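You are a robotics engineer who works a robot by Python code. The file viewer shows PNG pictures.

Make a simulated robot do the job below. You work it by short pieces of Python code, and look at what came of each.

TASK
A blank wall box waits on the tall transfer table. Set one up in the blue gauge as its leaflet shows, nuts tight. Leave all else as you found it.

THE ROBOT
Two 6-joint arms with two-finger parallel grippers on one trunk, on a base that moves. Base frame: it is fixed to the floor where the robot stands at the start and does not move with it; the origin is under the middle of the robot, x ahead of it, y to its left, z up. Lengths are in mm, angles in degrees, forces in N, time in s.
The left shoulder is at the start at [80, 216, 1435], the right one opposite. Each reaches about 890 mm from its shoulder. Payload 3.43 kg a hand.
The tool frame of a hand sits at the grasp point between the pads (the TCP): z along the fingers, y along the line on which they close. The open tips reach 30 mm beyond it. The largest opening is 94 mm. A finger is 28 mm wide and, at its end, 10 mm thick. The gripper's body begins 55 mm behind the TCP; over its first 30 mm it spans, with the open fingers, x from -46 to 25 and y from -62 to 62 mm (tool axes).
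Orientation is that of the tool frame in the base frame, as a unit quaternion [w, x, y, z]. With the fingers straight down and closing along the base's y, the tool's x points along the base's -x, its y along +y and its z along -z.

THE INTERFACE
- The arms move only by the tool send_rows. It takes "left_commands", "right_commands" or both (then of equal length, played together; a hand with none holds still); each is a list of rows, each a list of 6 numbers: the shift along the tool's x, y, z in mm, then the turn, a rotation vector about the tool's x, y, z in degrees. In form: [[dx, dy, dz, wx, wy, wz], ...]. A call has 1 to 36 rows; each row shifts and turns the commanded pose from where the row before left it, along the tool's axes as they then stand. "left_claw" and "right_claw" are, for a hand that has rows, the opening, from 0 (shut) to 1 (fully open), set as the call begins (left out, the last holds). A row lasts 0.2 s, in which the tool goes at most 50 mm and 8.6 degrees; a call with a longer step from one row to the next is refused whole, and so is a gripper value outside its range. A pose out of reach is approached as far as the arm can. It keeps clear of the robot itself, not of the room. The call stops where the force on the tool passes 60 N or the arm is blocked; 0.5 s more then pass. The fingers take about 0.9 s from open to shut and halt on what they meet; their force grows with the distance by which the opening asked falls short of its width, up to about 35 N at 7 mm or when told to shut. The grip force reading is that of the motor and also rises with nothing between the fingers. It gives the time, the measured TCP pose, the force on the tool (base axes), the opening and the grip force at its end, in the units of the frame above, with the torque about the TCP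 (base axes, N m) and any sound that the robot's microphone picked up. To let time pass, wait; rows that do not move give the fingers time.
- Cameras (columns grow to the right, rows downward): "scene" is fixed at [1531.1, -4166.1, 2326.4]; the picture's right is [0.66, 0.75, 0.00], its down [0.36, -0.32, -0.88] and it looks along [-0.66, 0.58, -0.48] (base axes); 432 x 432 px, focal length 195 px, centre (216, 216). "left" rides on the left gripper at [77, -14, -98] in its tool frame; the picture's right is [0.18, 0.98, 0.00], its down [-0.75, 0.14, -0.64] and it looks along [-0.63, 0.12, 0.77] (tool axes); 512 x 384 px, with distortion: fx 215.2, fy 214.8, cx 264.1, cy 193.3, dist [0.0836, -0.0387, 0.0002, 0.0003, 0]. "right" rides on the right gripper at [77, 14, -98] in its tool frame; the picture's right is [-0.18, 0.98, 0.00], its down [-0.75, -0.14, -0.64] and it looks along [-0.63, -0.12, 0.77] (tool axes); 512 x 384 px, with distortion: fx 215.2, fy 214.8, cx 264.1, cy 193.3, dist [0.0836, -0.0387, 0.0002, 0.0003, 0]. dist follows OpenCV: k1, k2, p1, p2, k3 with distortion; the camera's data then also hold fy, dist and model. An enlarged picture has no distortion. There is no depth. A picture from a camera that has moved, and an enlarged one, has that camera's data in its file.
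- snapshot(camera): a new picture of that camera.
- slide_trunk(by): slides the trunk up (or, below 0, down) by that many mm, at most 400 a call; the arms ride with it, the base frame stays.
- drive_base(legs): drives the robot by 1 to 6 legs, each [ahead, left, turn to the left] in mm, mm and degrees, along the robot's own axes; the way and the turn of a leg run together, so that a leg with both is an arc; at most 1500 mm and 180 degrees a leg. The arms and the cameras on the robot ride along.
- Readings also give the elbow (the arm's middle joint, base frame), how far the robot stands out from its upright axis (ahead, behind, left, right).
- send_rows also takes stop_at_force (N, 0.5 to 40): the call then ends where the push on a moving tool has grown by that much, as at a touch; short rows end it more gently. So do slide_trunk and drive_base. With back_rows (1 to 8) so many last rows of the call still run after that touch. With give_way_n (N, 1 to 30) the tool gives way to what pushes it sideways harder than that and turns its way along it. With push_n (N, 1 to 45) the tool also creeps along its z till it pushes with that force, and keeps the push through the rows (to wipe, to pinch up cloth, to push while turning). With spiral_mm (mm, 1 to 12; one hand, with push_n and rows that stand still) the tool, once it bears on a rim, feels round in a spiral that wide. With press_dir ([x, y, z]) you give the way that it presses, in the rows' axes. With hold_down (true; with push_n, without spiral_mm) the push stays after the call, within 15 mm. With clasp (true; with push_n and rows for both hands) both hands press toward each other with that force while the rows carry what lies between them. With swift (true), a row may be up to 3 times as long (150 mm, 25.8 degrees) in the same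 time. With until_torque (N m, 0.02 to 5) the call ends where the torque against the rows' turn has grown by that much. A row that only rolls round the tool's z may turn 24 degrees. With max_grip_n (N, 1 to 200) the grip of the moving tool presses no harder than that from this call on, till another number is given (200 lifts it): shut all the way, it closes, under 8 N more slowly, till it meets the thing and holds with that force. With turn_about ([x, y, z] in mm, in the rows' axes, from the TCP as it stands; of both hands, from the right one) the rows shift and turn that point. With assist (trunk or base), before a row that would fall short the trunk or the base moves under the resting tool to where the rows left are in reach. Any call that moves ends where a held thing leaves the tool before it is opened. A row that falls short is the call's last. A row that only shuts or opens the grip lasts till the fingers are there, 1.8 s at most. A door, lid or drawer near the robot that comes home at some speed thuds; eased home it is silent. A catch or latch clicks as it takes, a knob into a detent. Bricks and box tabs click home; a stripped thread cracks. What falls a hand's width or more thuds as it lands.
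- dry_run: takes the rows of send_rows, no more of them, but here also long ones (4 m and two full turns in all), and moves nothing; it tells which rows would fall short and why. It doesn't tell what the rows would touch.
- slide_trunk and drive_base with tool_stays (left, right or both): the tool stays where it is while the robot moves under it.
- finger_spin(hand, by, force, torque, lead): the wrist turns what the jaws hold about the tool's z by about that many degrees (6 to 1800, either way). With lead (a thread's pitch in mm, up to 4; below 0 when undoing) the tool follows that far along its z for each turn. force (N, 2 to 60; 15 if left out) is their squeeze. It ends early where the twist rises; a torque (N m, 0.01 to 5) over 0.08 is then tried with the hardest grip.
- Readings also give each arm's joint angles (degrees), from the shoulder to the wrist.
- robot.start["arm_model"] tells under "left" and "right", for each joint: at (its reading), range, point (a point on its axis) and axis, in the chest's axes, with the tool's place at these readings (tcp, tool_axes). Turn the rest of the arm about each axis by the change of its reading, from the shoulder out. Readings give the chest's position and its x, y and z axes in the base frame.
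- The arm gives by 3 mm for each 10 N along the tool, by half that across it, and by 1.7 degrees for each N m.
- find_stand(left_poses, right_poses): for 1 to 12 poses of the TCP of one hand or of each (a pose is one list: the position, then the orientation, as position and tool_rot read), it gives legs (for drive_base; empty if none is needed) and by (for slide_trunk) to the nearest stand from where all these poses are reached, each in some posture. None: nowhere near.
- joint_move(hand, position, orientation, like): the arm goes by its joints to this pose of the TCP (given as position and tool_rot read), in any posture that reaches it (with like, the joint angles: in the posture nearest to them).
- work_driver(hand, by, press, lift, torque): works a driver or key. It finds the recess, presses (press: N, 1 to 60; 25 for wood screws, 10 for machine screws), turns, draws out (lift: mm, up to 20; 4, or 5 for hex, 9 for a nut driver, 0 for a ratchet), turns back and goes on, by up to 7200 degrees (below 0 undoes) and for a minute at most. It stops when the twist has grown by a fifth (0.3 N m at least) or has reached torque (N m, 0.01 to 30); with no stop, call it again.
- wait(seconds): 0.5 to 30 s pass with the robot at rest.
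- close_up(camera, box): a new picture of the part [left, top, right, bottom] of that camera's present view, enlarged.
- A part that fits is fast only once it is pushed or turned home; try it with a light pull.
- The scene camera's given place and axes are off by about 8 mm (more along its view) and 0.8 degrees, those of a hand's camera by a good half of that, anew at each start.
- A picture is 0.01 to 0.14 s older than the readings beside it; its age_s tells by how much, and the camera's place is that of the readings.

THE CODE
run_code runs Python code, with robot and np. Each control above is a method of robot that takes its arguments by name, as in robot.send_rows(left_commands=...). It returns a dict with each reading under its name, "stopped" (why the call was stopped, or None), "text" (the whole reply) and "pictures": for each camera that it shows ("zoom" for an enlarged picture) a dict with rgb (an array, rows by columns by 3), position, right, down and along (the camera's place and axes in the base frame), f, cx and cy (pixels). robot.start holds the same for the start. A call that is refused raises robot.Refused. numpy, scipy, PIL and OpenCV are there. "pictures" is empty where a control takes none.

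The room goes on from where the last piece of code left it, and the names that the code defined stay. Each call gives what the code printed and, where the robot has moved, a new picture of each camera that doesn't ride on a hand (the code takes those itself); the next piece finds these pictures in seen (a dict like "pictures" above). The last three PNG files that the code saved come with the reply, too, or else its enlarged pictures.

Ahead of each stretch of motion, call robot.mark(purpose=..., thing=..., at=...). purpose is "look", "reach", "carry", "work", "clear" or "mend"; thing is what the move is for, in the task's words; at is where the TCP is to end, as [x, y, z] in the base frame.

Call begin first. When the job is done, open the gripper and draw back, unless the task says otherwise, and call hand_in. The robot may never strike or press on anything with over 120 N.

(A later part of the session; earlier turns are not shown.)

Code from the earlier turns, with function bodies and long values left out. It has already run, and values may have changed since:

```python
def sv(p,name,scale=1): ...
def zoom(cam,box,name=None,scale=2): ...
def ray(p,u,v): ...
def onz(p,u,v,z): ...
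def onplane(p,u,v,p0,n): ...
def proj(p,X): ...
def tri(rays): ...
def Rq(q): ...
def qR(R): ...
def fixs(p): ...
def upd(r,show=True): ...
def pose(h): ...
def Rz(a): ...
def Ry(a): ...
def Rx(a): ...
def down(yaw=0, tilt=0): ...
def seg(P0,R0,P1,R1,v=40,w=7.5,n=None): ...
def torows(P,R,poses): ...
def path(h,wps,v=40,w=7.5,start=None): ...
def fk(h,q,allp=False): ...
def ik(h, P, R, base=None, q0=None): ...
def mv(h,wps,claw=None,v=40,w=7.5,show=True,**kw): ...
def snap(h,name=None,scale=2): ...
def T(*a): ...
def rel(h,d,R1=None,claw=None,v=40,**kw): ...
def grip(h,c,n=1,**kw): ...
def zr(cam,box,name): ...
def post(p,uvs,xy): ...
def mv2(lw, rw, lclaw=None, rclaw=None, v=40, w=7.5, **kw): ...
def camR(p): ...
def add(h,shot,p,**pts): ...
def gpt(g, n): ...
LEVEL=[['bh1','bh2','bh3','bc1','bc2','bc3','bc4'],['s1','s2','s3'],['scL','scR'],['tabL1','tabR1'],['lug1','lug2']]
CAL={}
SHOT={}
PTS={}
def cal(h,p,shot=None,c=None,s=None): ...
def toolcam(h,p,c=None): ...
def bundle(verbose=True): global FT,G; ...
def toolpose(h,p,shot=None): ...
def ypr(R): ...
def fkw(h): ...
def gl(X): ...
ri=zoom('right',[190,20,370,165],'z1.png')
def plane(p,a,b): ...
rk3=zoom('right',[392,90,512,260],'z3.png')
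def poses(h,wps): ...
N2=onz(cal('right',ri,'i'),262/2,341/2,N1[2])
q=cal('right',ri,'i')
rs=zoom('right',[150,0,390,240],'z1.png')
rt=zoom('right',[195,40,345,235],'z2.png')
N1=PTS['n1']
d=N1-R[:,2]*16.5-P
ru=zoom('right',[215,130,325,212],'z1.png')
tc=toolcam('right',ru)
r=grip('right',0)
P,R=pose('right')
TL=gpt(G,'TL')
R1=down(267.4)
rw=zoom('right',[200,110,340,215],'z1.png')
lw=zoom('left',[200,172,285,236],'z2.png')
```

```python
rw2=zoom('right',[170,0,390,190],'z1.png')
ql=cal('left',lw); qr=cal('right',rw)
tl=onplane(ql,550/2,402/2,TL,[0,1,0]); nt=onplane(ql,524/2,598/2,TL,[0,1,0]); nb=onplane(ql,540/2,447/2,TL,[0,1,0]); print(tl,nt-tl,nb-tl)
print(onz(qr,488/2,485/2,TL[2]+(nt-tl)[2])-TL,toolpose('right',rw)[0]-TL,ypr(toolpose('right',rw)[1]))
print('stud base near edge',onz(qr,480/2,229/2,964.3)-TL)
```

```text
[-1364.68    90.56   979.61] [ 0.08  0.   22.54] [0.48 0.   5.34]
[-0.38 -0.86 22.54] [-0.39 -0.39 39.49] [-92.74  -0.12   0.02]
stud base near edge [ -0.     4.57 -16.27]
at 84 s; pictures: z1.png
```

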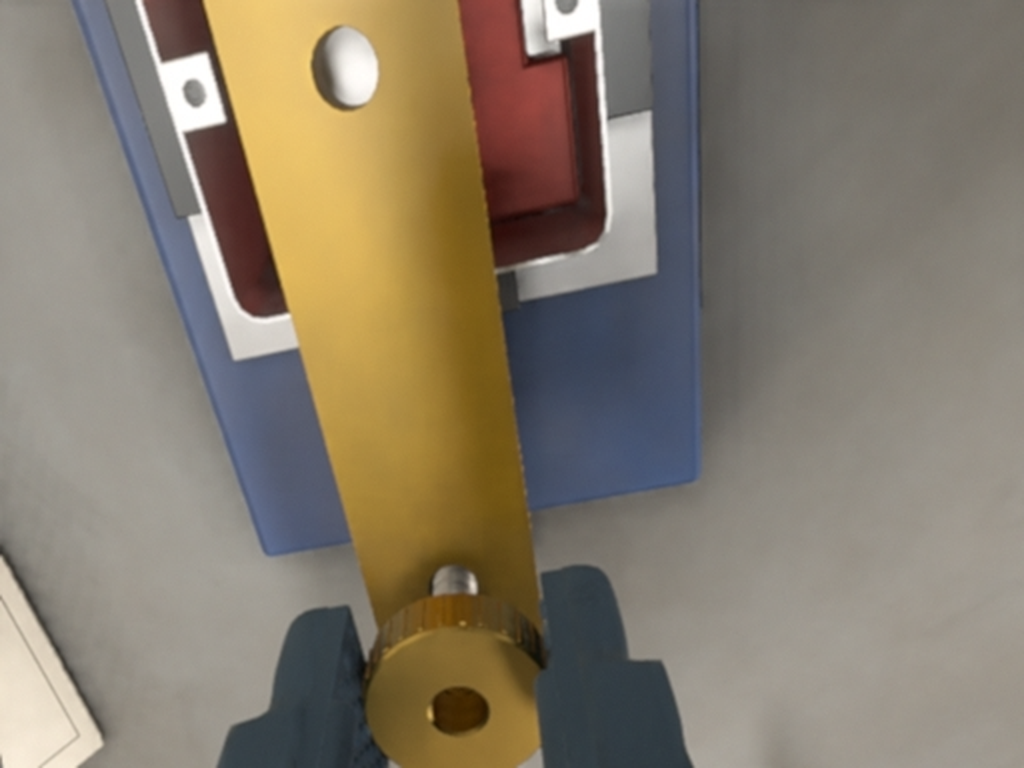

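```python
add('right','w',rw2,W2=(656,274),W3=(234,361),CH=(346,68),BL2=(194,93)); add('right','w',rw,nw=(488,485))
add('left','w',lw,BL1=(220,54),TL=(550,402),CH=(408,391.5),nw=(524,598))
bundle(False); TL=gpt(G,'TL'); d=TL-PTS['nw']; print(d,PTS['CH'],SHOT[('right','w')],SHOT[('left','w')])
assert np.linalg.norm(d[:2])<2
P,R=pose('right')
r=mv('right',[(P+[d[0],d[1],-3],R,1.5),(P+[d[0],d[1],-12],R,1.5)],stop_at_force=4)
rx=zoom('right',[200,110,340,215],'z1.png'); lx=zoom('left',[200,172,285,236],'z2.png')
```

```text
[ -0.27   1.81 -22.78] [-1361.27   167.75   964.15] [-0.    0.01  0.08  0.25 -0.81  0.  ] [ 0.02  0.02 -0.01  0.34  0.22  0.47]
t 86.0 stopped None base [-842.8, 161.1, 176.4] trunk [-835.0, 5.0]
  left [-1333.0, -74.5, 1012.7] [-0.184, 0.735, -0.614, -0.221] F [-0.1, -0.5, -0.3] T [0.0, -0.01, -0.01] w 93.8 0.0 j [23.3, 7.5, 0.0, 95.4, 34.4, -105.9, -90.8]
  right [-1365.5, 91.8, 1007.6] [-0.001, 0.723, 0.69, -0.001] F [0.1, -0.6, -1.3] T [-0.01, 0.02, 0.0] w 29.1 35.1 j [-35.9, 31.4, 0.0, 65.2, -0.1, -96.6, -55.0]
  > right joints allow a turn about the tool's z of: [220.0, -110.0]
at 86 s; pictures: scene, z1.png, z2.png
```

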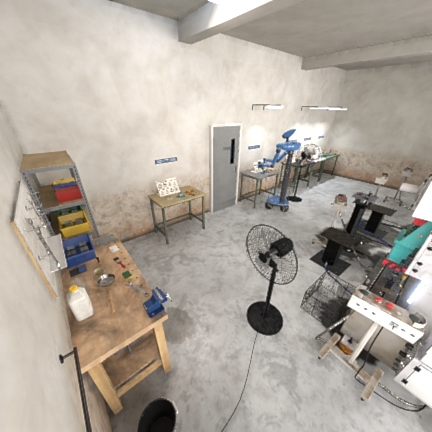

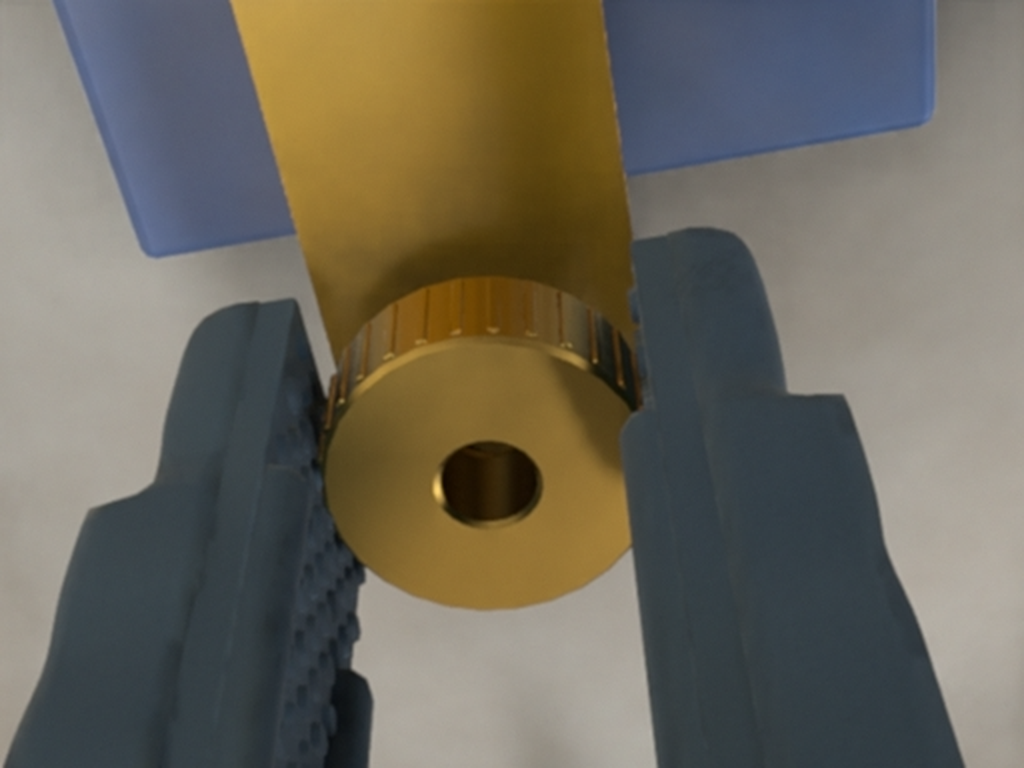

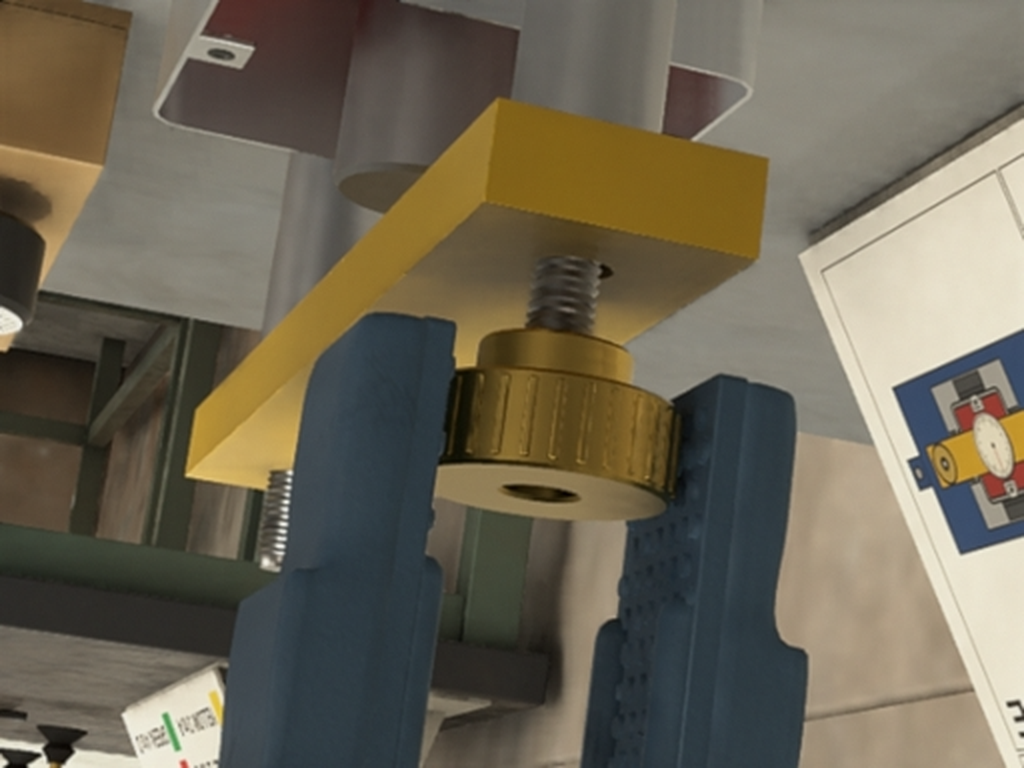

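```python
robot.mark(purpose='work',thing='first nut',at=[-1363.9,90.6,998])
r=upd(robot.send_rows(right_commands=[[0,0,1,0,0,0]]*9,stop_at_force=3))
lx=zoom('left',[200,172,285,236],'z2.png')
```

```text
t 87.8 stopped stopped in row 6 (right hand): the force on the tool changed by as much as was asked; the commanded pose now lies on the row's line, as far along as the tool got base [-842.8, 161.1, 176.4] trunk [-835.0, 5.0]
  left [-1332.8, -74.6, 1012.7] [-0.184, 0.735, -0.614, -0.221] F [0.2, 0.3, 0.0] T [-0.01, -0.02, -0.01] w 93.8 0.1 j [23.3, 7.5, 0.0, 95.4, 34.4, -105.9, -90.8]
  right [-1363.9, 91.8, 1004.2] [-0.001, 0.723, 0.69, -0.001] F [-0.2, -0.4, 0.2] T [-0.03, -0.01, -0.01] w 29.1 35.1 j [-35.9, 31.4, 0.0, 64.3, -0.1, -95.8, -54.9]
  > right joints allow a turn about the tool's z of: [220.0, -110.0]
  > stopped in row 6 (right hand): the force on the tool changed by as much as was asked; the commanded pose now lies on the row's line, as far along as the tool got
at 88 s; pictures: scene, z2.png
```

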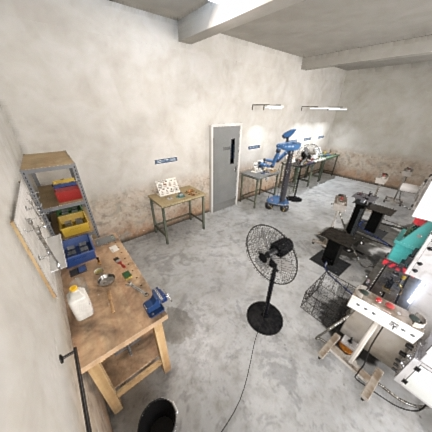

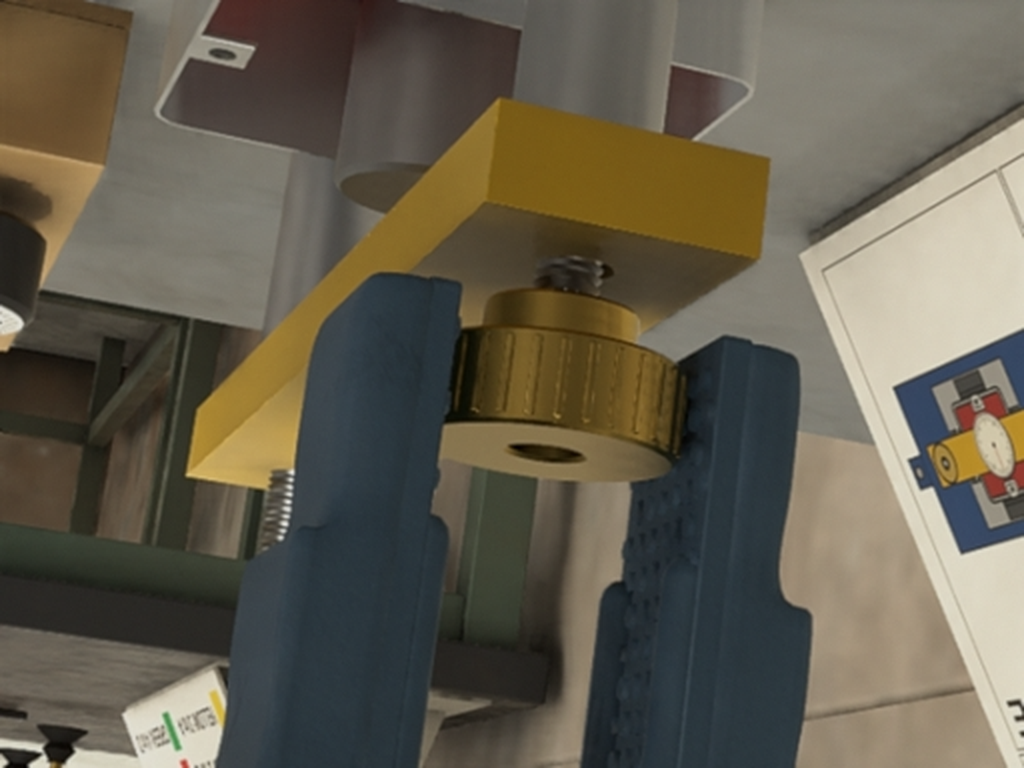

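```python
robot.mark(purpose='work',thing='first nut',at=[-1363.9,90.6,998])
r=upd(robot.finger_spin(hand='right',by=1800,force=15,torque=0.6,lead=1.25))
ly=zoom('left',[200,172,285,236],'z2.png'); ry=zoom('right',[200,110,340,215],'z1.png')
```

```text
t 161.2 stopped it turns too hard, or the strokes slip, at about 0.51 N m base [-842.8, 161.1, 176.4] trunk [-835.0, 5.0]
  left [-1333.0, -74.5, 1012.7] [-0.184, 0.735, -0.614, -0.221] F [-0.7, -0.3, -0.1] T [-0.01, -0.03, 0.02] w 93.8 0.0 j [23.3, 7.5, 0.0, 95.4, 34.4, -105.9, -90.8]
  right [-1365.7, 91.1, 997.5] [0.001, 0.977, -0.211, 0.008] F [0.1, 0.2, 0.3] T [0.0, 0.01, -0.02] w 45.8 0.1 j [-35.6, 32.1, 0.0, 62.3, 0.8, -95.0, 56.6]
  > left_mean force: [-0.3, 0.0, 0.25]
  > right_mean force: [0.39, 0.12, 0.36]
  > fingers rolled: 1512.0
  > strokes: 12
  > stopped: it turns too hard, or the strokes slip, at about 0.51 N m
at 161 s; pictures: scene, z2.png, z1.png
```

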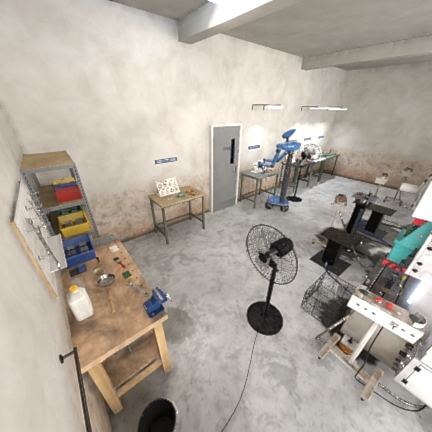

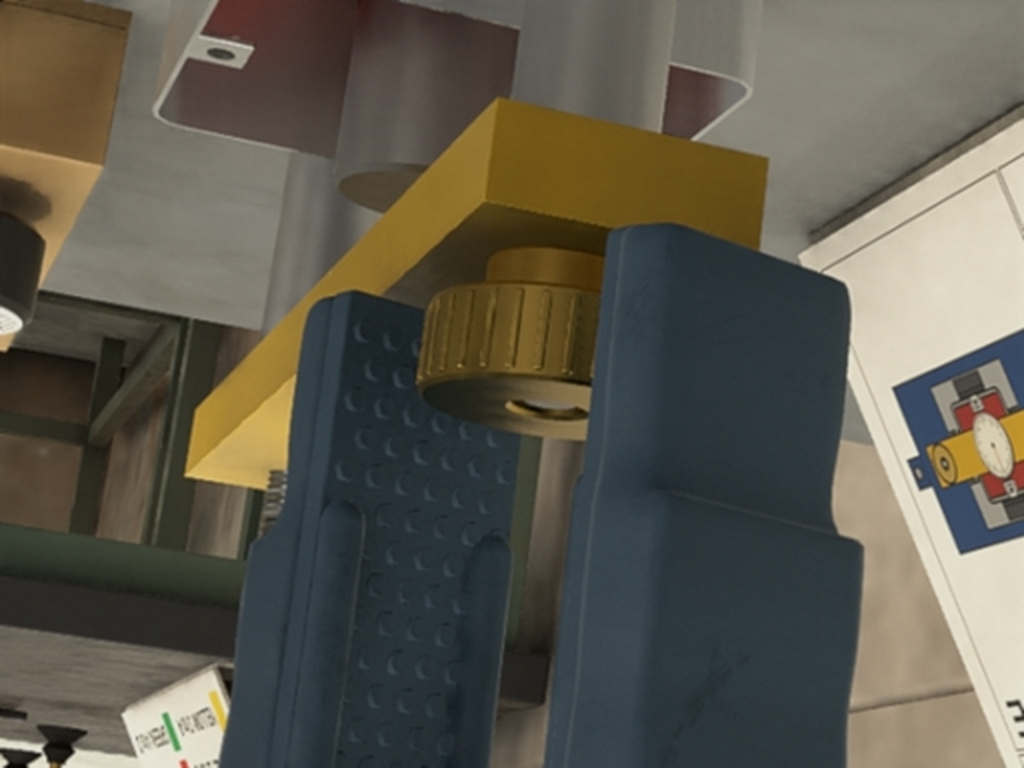

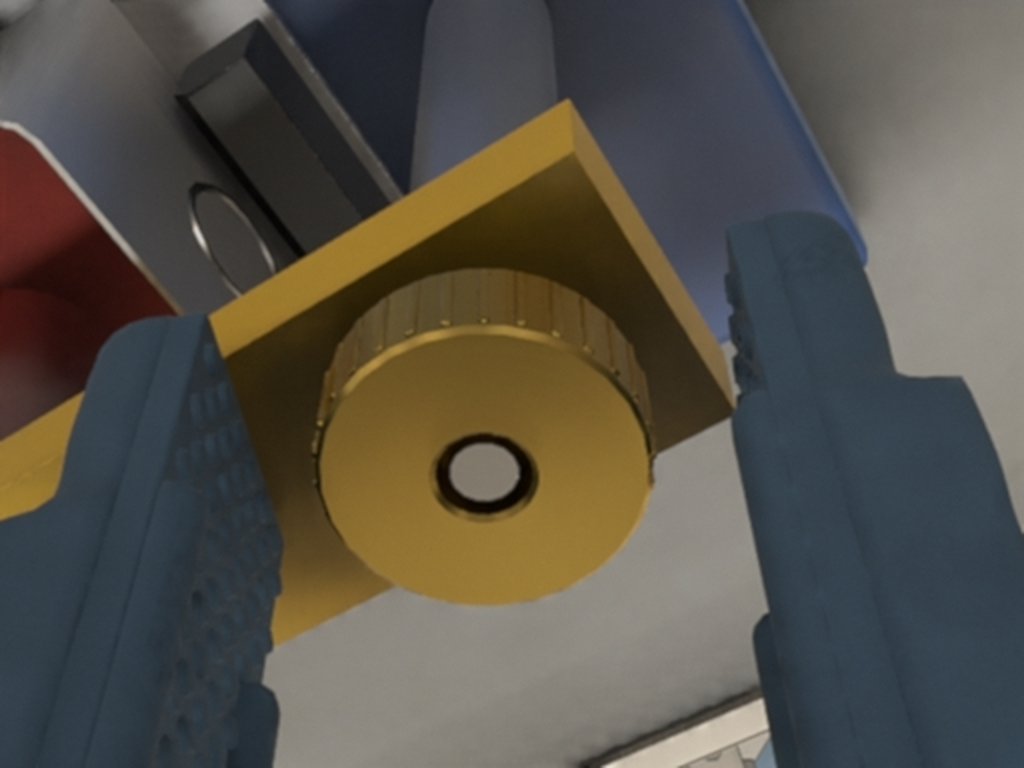

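```python
ql=cal('left',ly,'w'); print('nut top',onplane(ql,548/2,409/2,TL,[0,1,0]),'collar foot',onplane(ql,565/2,248/2,TL-[0,9,0],[0,1,0]))
N2=PTS['n2']; P,R=pose('right'); R1=down(267.45)
robot.mark(purpose='reach',thing='second nut',at=[float(N2[0]),float(N2[1]),919])
mv('right',[(P+[0,0,32],R,16),([-1335,320,1030],down(228)),([N2[0]-3,N2[1]-25,985],R1),([N2[0],N2[1],945],R1,18)],v=38,w=8)
rz=zoom('right',[205,110,335,207],'z1.png'); lz=zoom('left',[200,172,285,236],'z2.png')
```

```text
nut top [-1363.97    90.62   981.15] collar foot [-1361.49    81.62   964.75]
t 165.6 stopped None base [-842.8, 161.1, 176.4] trunk [-835.0, 5.0]
  left [-1332.4, -72.7, 1011.4] [-0.184, 0.735, -0.615, -0.22] F [-0.4, -0.1, -0.5] T [0.0, -0.02, -0.02] w 93.8 0.1 j [23.3, 7.5, 0.0, 95.4, 34.4, -105.9, -90.8]
  right [-1284.2, 523.0, 944.2] [0.0, 0.723, 0.691, -0.001] F [-0.1, 0.1, -1.0] T [-0.01, 0.02, 0.01] w 45.8 0.0 j [17.0, 7.1, 0.0, 89.9, 0.1, -97.2, -108.0]
  > right joints allow a turn about the tool's z of: [280.0, -60.0]
at 166 s; pictures: scene, z1.png, z2.png
```

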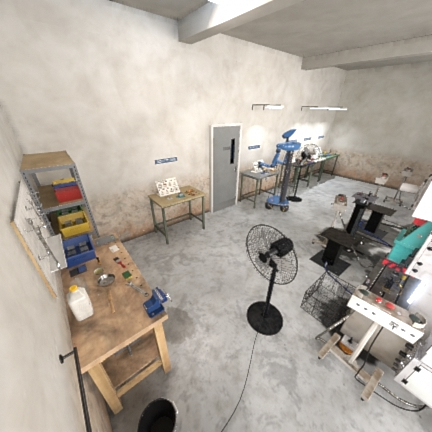

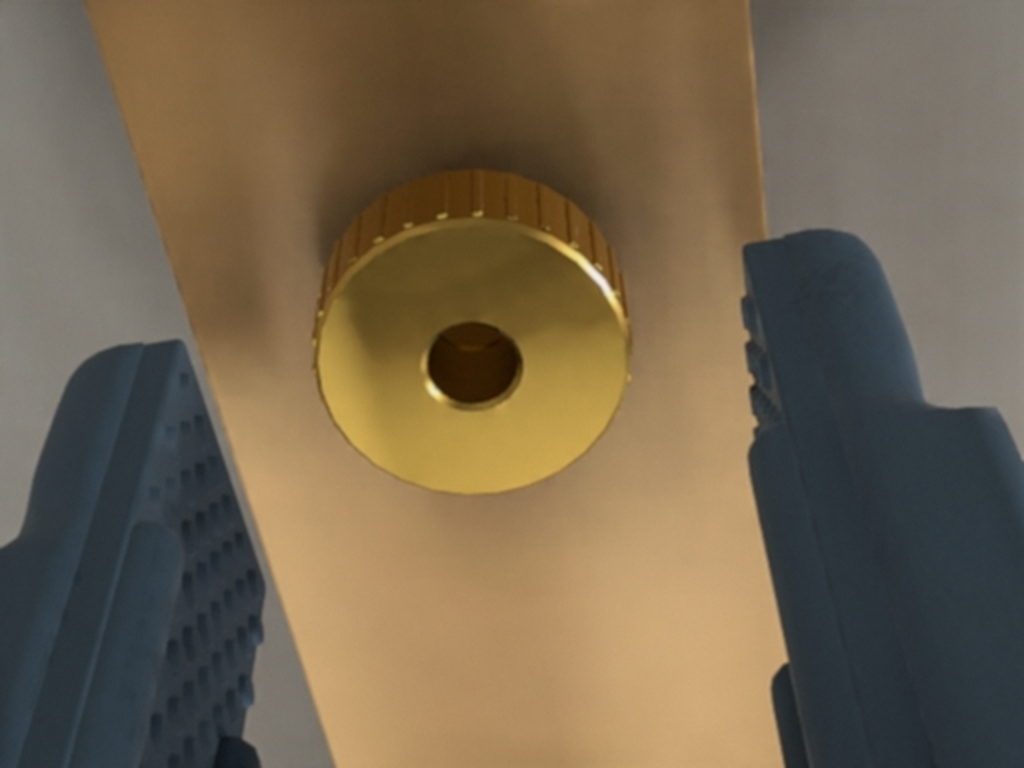

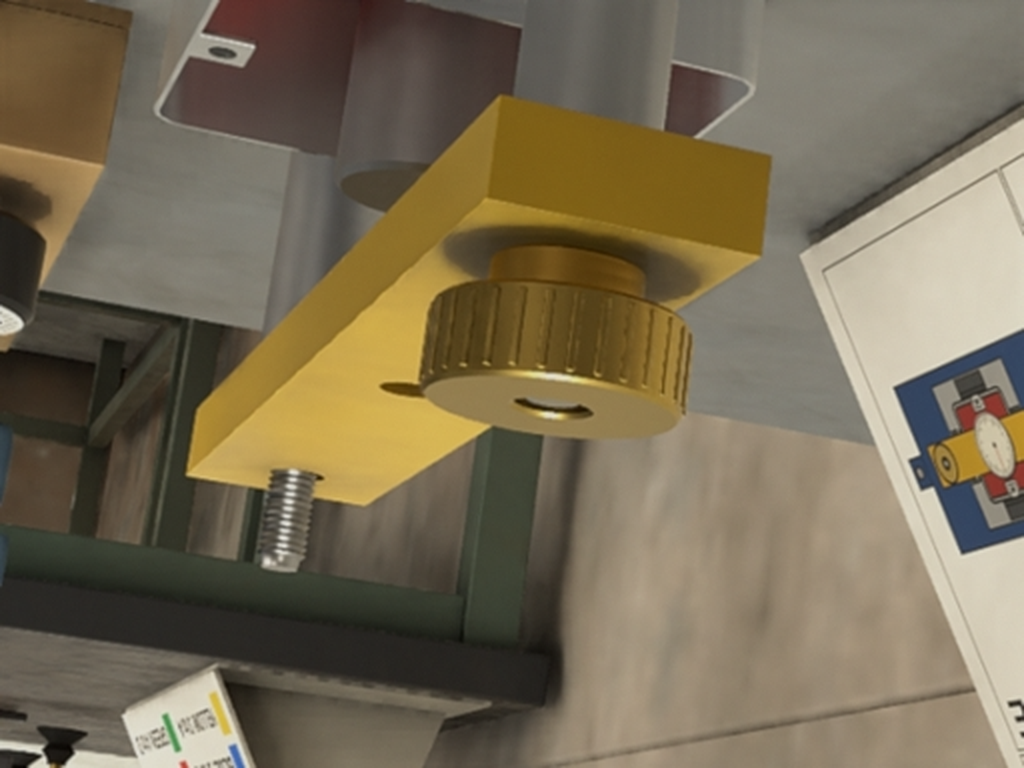

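```python
q=cal('right',rz); P,R=toolpose('right',rz); n=onz(q,471.5/2,367/2,N2[2]); print(P,n,N2,fkw('right')[0])
d=n-R[:,2]*16.8-P; print(d); assert np.linalg.norm(d[:2])<4
rel('right',d,v=8,show=False)
robot.mark(purpose='carry',thing='second nut',at=[-1357,246.7,1004])
r=grip('right',0); assert 26<r['right_gripper_width']<32
P,R=pose('right'); TR=gpt(G,'TR')
mv('right',[(P+[0,0,45],R,20),(P+[-18,-70,100],R),([TR[0]+3,TR[1]+20,1034],R),([TR[0],TR[1]+1.5,1021],R,8)],v=40)
rA=zoom('right',[200,110,340,215],'z1.png'); lA=zoom('left',[185,185,270,249],'z2.png'); RA=snap('right','r.png')
```

```text
[-1284.3    521.92   946.71] [-1285.82   520.16   901.88] [-1284.86   520.62   901.88] [-1282.7    521.52   944.28]
[ -1.57  -1.66 -28.02]
t 167.8 stopped None base [-842.8, 161.1, 176.4] trunk [-835.0, 5.0]
  left [-1332.5, -73.1, 1011.2] [-0.184, 0.735, -0.615, -0.22] F [-0.3, -0.1, 0.5] T [-0.01, -0.03, 0.0] w 93.8 0.1 j [23.3, 7.5, 0.0, 95.4, 34.4, -105.9, -90.8]
  right [-1284.6, 520.0, 917.6] [0.0, 0.723, 0.691, 0.0] F [0.5, -0.7, -0.6] T [0.0, -0.01, 0.0] w 29.1 35.0 j [16.6, 7.5, 0.0, 84.5, 0.0, -92.1, -107.6]
  > left_mean force: [0.04, -0.1, 0.18]
  > right_mean force: [0.16, -0.04, 0.29]
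  > right joints allow a turn about the tool's z of: [280.0, -60.0]
t 171.4 stopped None base [-842.8, 161.1, 176.4] trunk [-835.0, 5.0]
  left [-1332.4, -73.0, 1011.3] [-0.184, 0.735, -0.615, -0.22] F [-0.4, -0.6, -0.1] T [0.01, -0.03, 0.01] w 93.8 0.0 j [23.3, 7.5, 0.0, 95.4, 34.4, -105.9, -90.8]
  right [-1357.9, 247.9, 1021.7] [0.0, 0.723, 0.691, -0.001] F [-0.2, 0.2, -0.4] T [-0.02, -0.02, 0.0] w 29.1 35.0 j [-20.0, 19.2, 0.0, 87.0, 0.1, -106.3, -71.0]
  > right joints allow a turn about the tool's z of: [240.0, -100.0]
at 171 s; pictures: scene, z1.png, z2.png, r.png
```

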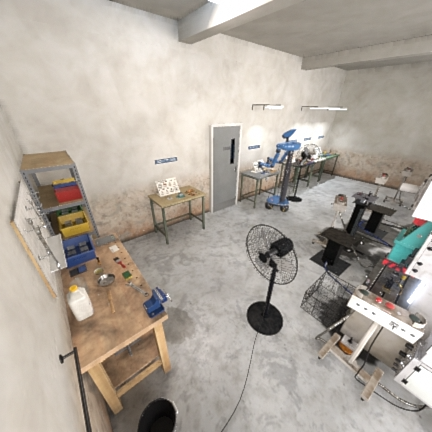

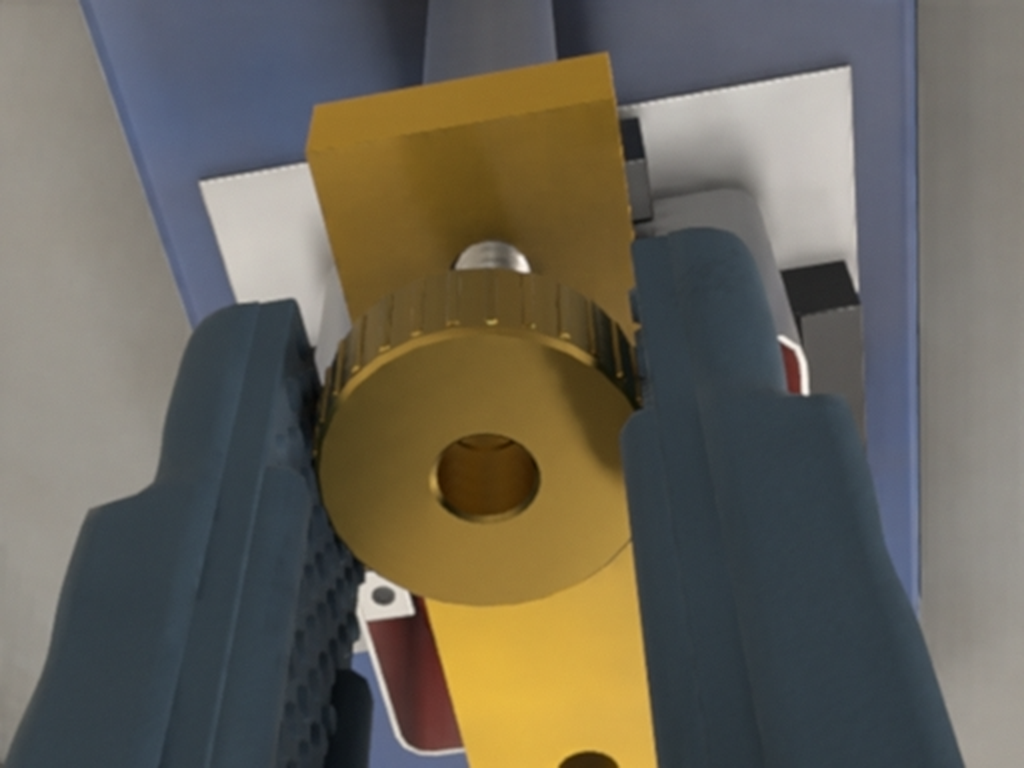

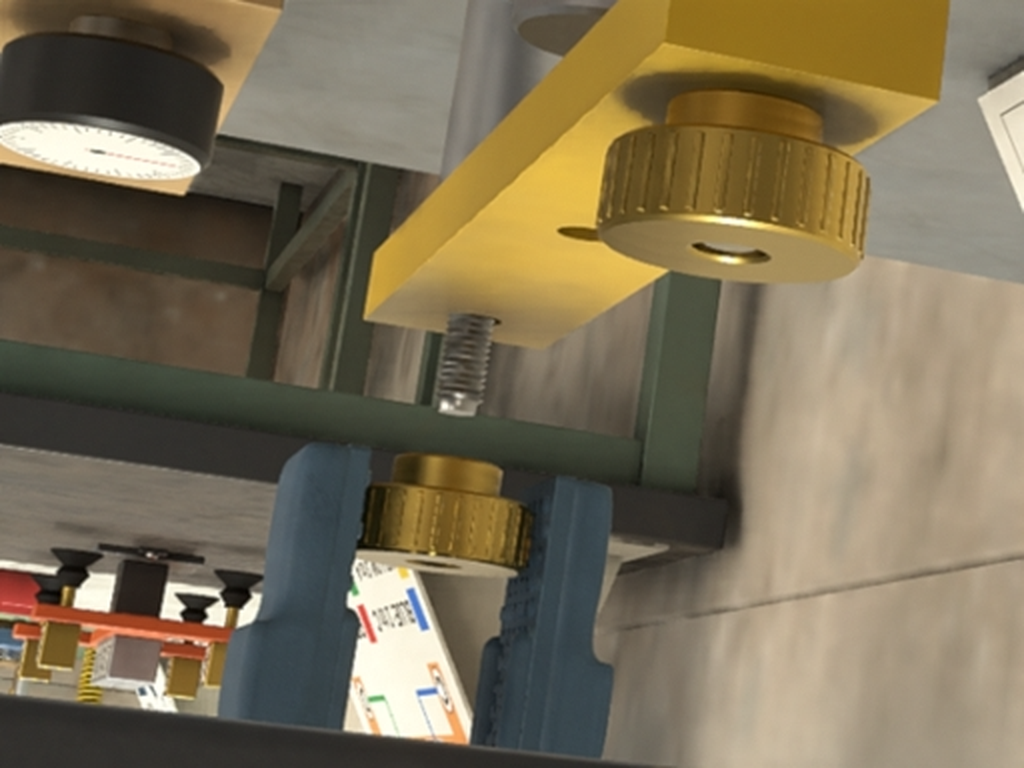

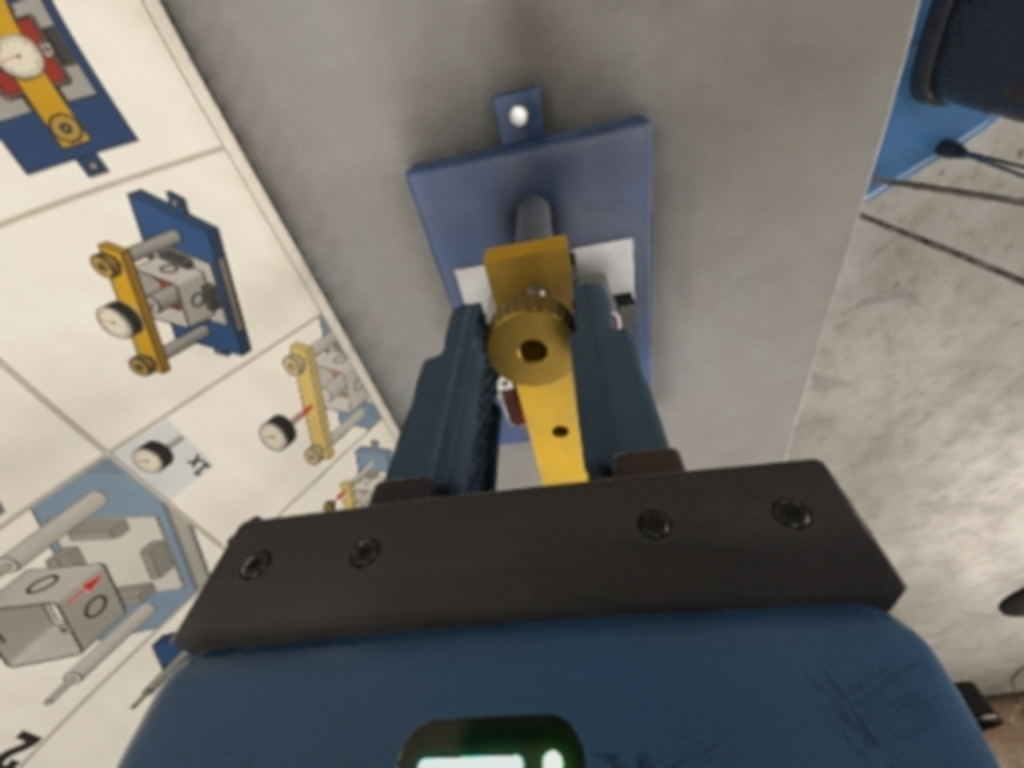

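```python
add('right','A',rA,W1=(850,66),W4=(199,182),BL2=(383,595),nA=(485,479),eA1=(614,97),eA2=(306,150)); add('right','A',RA,scR=(519,116),CH=(560.5,431.5))
add('left','A',lA,TR=(457,411),nA=(437,564),dial=(97,152),eA1=(364,319),eA2=(541,348))
bundle(False); TR=gpt(G,'TR'); d=TR-PTS['nA']; print(d,PTS['CH'],SHOT[('right','A')],SHOT[('left','A')],PTS['eA1'],PTS['eA2'],G)
print('stud base near edge',onz(cal('right',rA,'A'),491/2,241/2,964.2)-TR,onz(cal('right',rw,'w'),480/2,229/2,964.2)-gpt(G,'TL'),gpt(G,'TL')-PTS['nw'])
```

```text
[  0.61  -1.82 -25.26] [-1361.29   167.76   964.04] [-0.03 -0.   -0.03 -0.67 -0.46  0.1 ] [ 0.08  0.02 -0.02  0.3   0.13  0.49] [-1341.08   263.01   964.28] [-1372.84   264.65   964.18] [-1360.67   168.7    177.47   869.95    53.92    78.13   951.73   980.08]
stud base near edge [  0.57   3.56 -15.88] [  0.59   3.65 -15.88] [ -0.27   1.78 -22.78]
at 171 s; pictures: none, as the robot has not moved
```

```python
P,R=pose('right')
r=mv('right',[(P+[0.5,-1.6,-4.5],R,2.3),(P+[0.5,-1.6,-14],R,2),(P+[0.5,-1.6,-23],R,1.3)],stop_at_force=3)
lB=zoom('left',[185,185,270,249],'z2.png'); rB=zoom('right',[200,110,340,215],'z1.png')
```

```text
t 173.4 stopped stopped in row 7 (right hand): the force on the tool changed by as much as was asked; the commanded pose now lies on the row's line, as far along as the tool got base [-842.8, 161.1, 176.4] trunk [-835.0, 5.0]
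  left [-1333.4, -74.0, 1012.5] [-0.184, 0.735, -0.614, -0.222] F [-0.5, 0.5, -0.6] T [-0.03, -0.01, 0.01] w 93.8 0.0 j [23.3, 7.5, 0.0, 95.4, 34.4, -105.9, -90.8]
  right [-1357.4, 246.0, 1012.4] [0.001, 0.723, 0.691, 0.0] F [0.2, -0.4, -0.7] T [-0.01, -0.01, 0.0] w 29.1 34.8 j [-20.2, 19.0, 0.0, 85.6, 0.1, -104.7, -70.8]
  > right joints allow a turn about the tool's z of: [240.0, -100.0]
  > stopped in row 7 (right hand): the force on the tool changed by as much as was asked; the commanded pose now lies on the row's line, as far along as the tool got
at 173 s; pictures: scene, z2.png, z1.png
```

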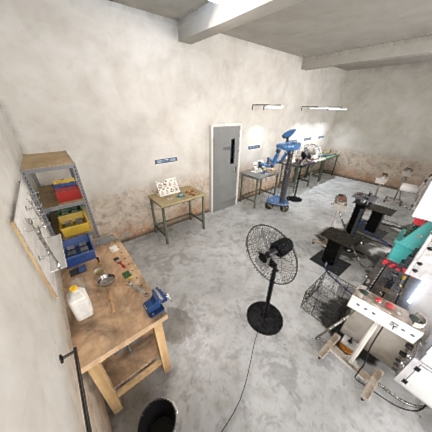

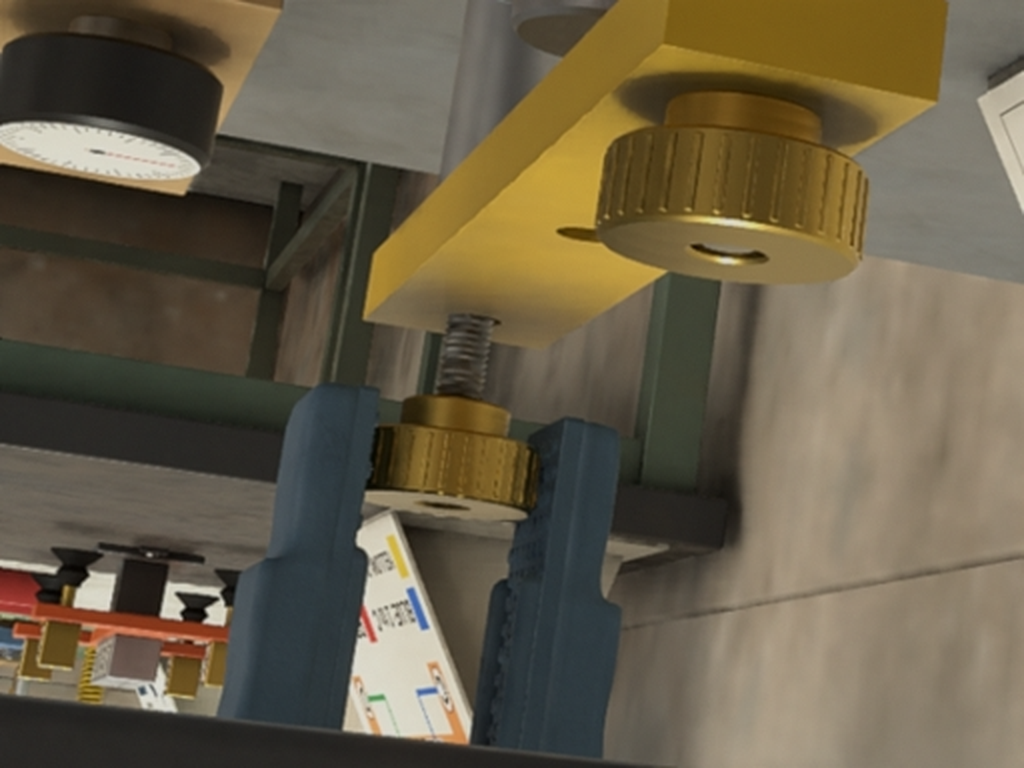

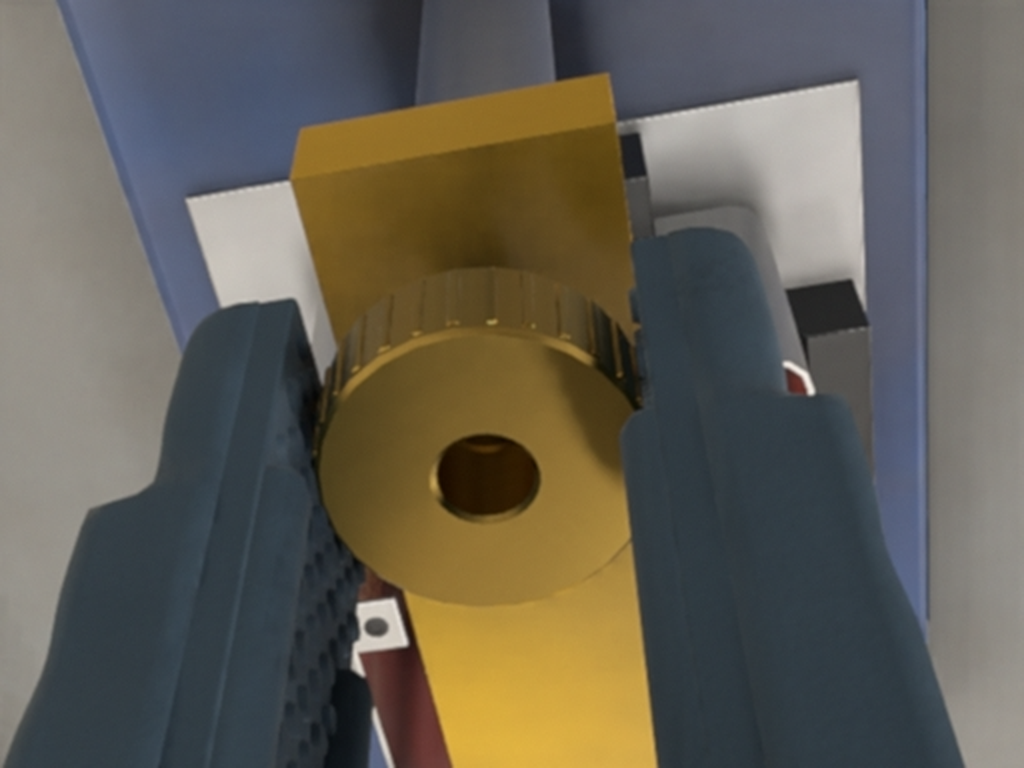

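```python
add('right','B',rB,W1=(858,80),W4=(186,198),BL2=(376,626),nB=(485,479),eA1=(616,123),eA2=(291,179))
add('left','A',lA,nB=(445,505))
bundle(False); TR=gpt(G,'TR'); d=TR-PTS['nB']; print(d,TR-PTS['nA'],SHOT[('right','B')],(PTS['eA1']+PTS['eA2'])/2-TR,PTS['CH']-TR)
ql=cal('left',lA,'A'); print(onplane(ql,457/2,403/2,TR,[0,1,0])-onplane(ql,457/2,411/2,TR,[0,1,0]),onplane(ql,461.5/2,385/2,TR,[0,1,0])-onplane(ql,457/2,411/2,TR,[0,1,0]))
```

```text
[  0.39  -0.28 -15.73] [  0.62  -1.72 -25.29] [-0.03 -0.    0.04  0.09 -0.29 -0.91] [  0.23  16.99 -15.81] [ -4.07 -79.02 -16.04]
[ 0.21  0.   -1.33] [-0.07  0.   -4.44]
at 173 s; pictures: none, as the robot has not moved
```

```python
robot.mark(purpose='work',thing='second nut',at=[-1357,246.7,998])
P,R=pose('right')
r=mv('right',[(P+[0.45,-0.3,-0.5],R,2),(P+[0.45,-0.3,-13],R,1.3)],stop_at_force=5)
lC=zoom('left',[185,185,270,249],'z2.png')
```

```text
t 176.1 stopped stopped in row 11 (right hand): the force on the tool changed by as much as was asked; the commanded pose now lies on the row's line, as far along as the tool got base [-842.8, 161.0, 176.4] trunk [-835.0, 5.0]
  left [-1333.8, -74.3, 1012.3] [-0.184, 0.735, -0.614, -0.222] F [0.7, -1.2, -0.2] T [-0.01, 0.01, -0.02] w 93.8 0.1 j [23.3, 7.5, 0.0, 95.4, 34.4, -105.9, -90.8]
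  right [-1357.7, 246.1, 1002.6] [0.0, 0.723, 0.691, -0.001] F [-0.7, -2.3, -0.6] T [-0.02, 0.07, 0.0] w 29.1 34.4 j [-20.2, 18.7, 0.0, 84.4, 0.1, -103.1, -70.8]
  > right joints allow a turn about the tool's z of: [240.0, -100.0]
  > stopped in row 11 (right hand): the force on the tool changed by as much as was asked; the commanded pose now lies on the row's line, as far along as the tool got
at 176 s; pictures: scene, z2.png
```

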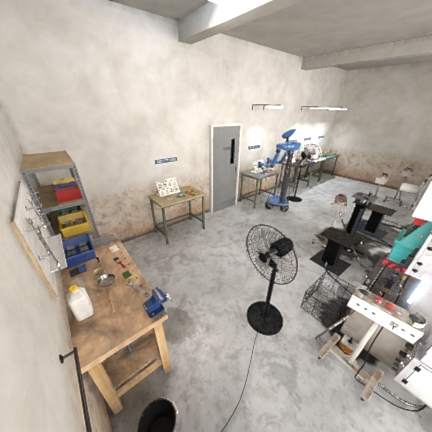

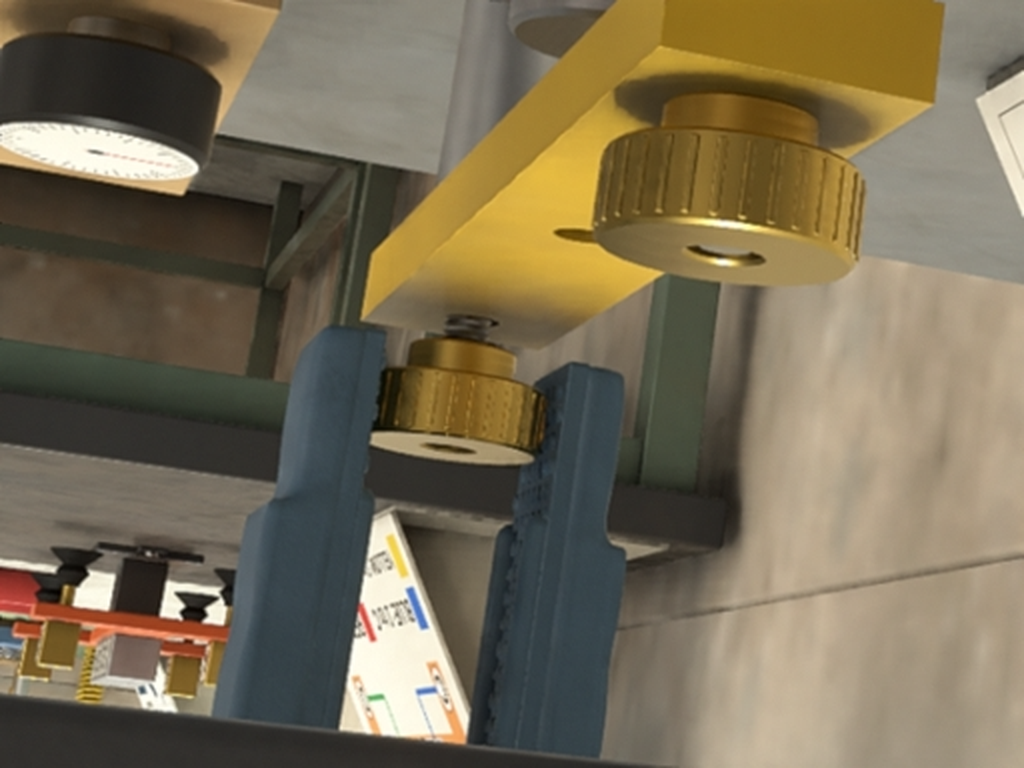

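```python
robot.mark(purpose='work',thing='second nut',at=[-1357,246.7,997])
r=upd(robot.finger_spin(hand='right',by=1800,force=15,torque=0.6,lead=1.25))
lD=zoom('left',[185,185,270,249],'z2.png'); rD=zoom('right',[200,110,340,215],'z1.png')
```

```text
t 248.9 stopped it turns too hard, or the strokes slip, at about 0.50 N m base [-842.8, 161.1, 176.4] trunk [-835.0, 5.0]
  left [-1333.4, -73.8, 1012.6] [-0.184, 0.735, -0.614, -0.222] F [0.6, 0.7, -0.4] T [0.01, 0.01, 0.01] w 93.8 0.1 j [23.3, 7.5, 0.0, 95.4, 34.4, -105.9, -90.8]
  right [-1358.1, 247.6, 996.8] [0.002, 0.982, -0.191, 0.006] F [0.3, 0.3, 0.6] T [0.0, 0.04, 0.01] w 46.1 0.0 j [-19.9, 19.0, 0.0, 82.8, 0.5, -102.2, 38.5]
  > left_mean force: [0.16, -0.27, 0.16]
  > right_mean force: [0.69, 0.5, 1.09]
  > fingers rolled: 1506.0
  > strokes: 12
  > stopped: it turns too hard, or the strokes slip, at about 0.50 N m
at 249 s; pictures: scene, z2.png, z1.png
```

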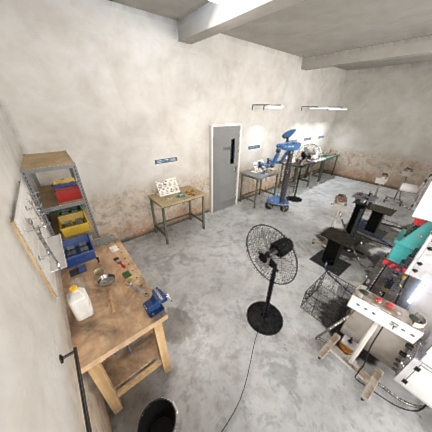

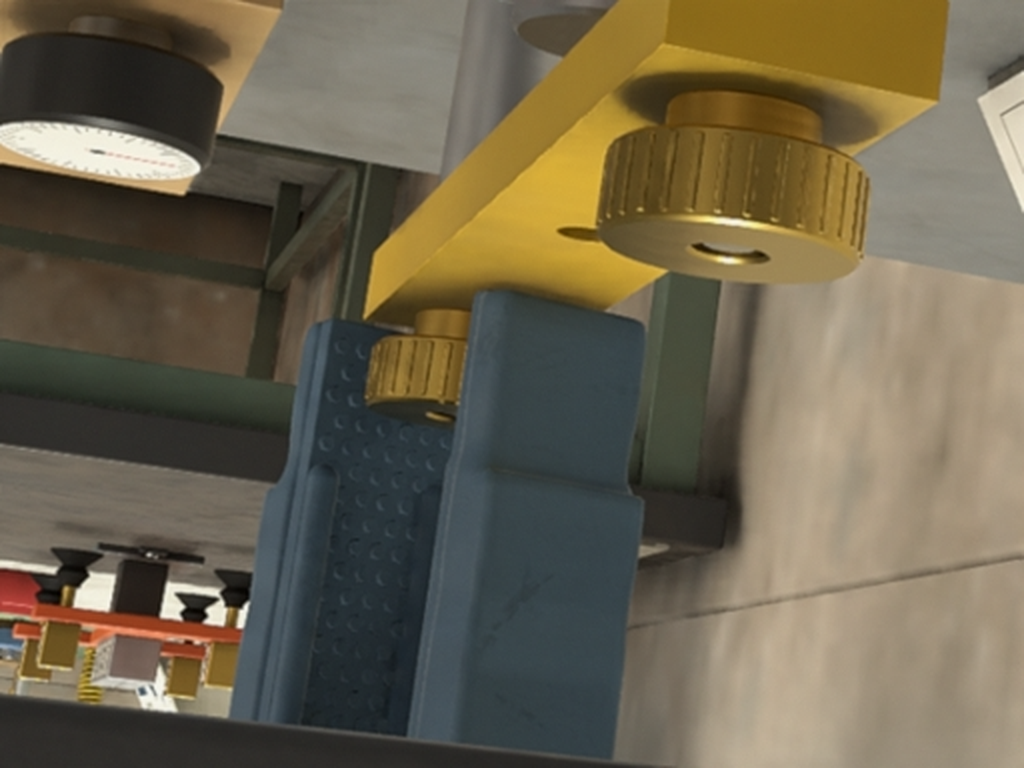

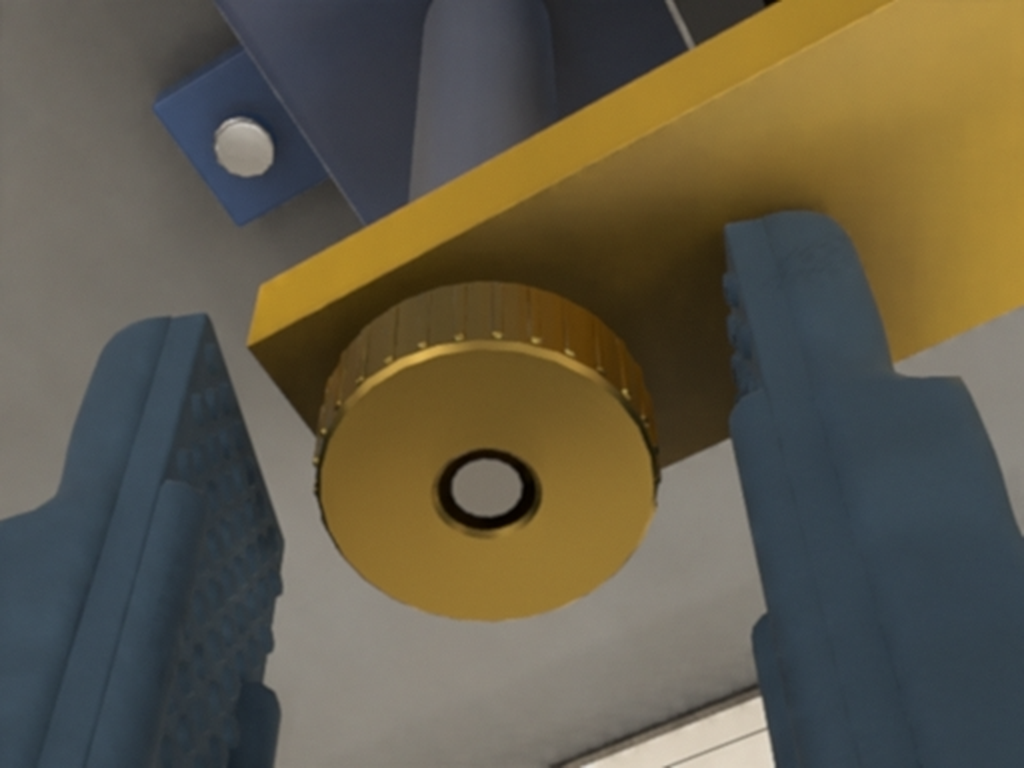

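```python
D=PTS['dial']; q=cal('right',rk3,'k'); e=onz(q,622/2,644/2,D[2])-onz(q,745/2,632/2,D[2]); print(D,'needle',np.degrees(np.arctan2(e[1],e[0])))
q=cal('right',rt,'t'); print('dial d',np.linalg.norm(onz(q,454/2,739/2,D[2])-onz(q,662/2,739/2,D[2])))
P,R=pose('right'); R1=down(177.5)
robot.mark(purpose='reach',thing='dial',at=[float(D[0]),float(D[1]),926])
mv('right',[(P+[0,0,30],R,16),([-1325,320,1020],down(168)),([D[0]-3,D[1]-8,980],R1),([D[0],D[1],955],R1,14)],v=35,claw=0.68)
rE=zoom('right',[195,100,345,212],'z1.png'); lE=zoom('left',[170,175,270,250],'z2.png')
```

```text
[-1290.28   395.9    913.01] needle 177.1780512351331
dial d 47.24385966107099
t 251.4 stopped None base [-842.8, 161.0, 176.4] trunk [-835.0, 5.0]
  left [-1333.6, -73.8, 1012.5] [-0.184, 0.735, -0.614, -0.222] F [0.6, 0.4, 1.0] T [-0.02, 0.03, 0.0] w 93.8 0.1 j [23.3, 7.5, 0.0, 95.4, 34.4, -105.9, -90.8]
  right [-1290.3, 396.2, 954.1] [0.001, 1.0, -0.022, 0.0] F [0.7, -0.1, -0.1] T [-0.02, 0.02, 0.02] w 63.9 0.0 j [-1.3, 4.0, 0.0, 95.2, 0.1, -99.1, 0.3]
  > right joints allow a turn about the tool's z of: [170.0, -170.0]
at 251 s; pictures: scene, z1.png, z2.png
```

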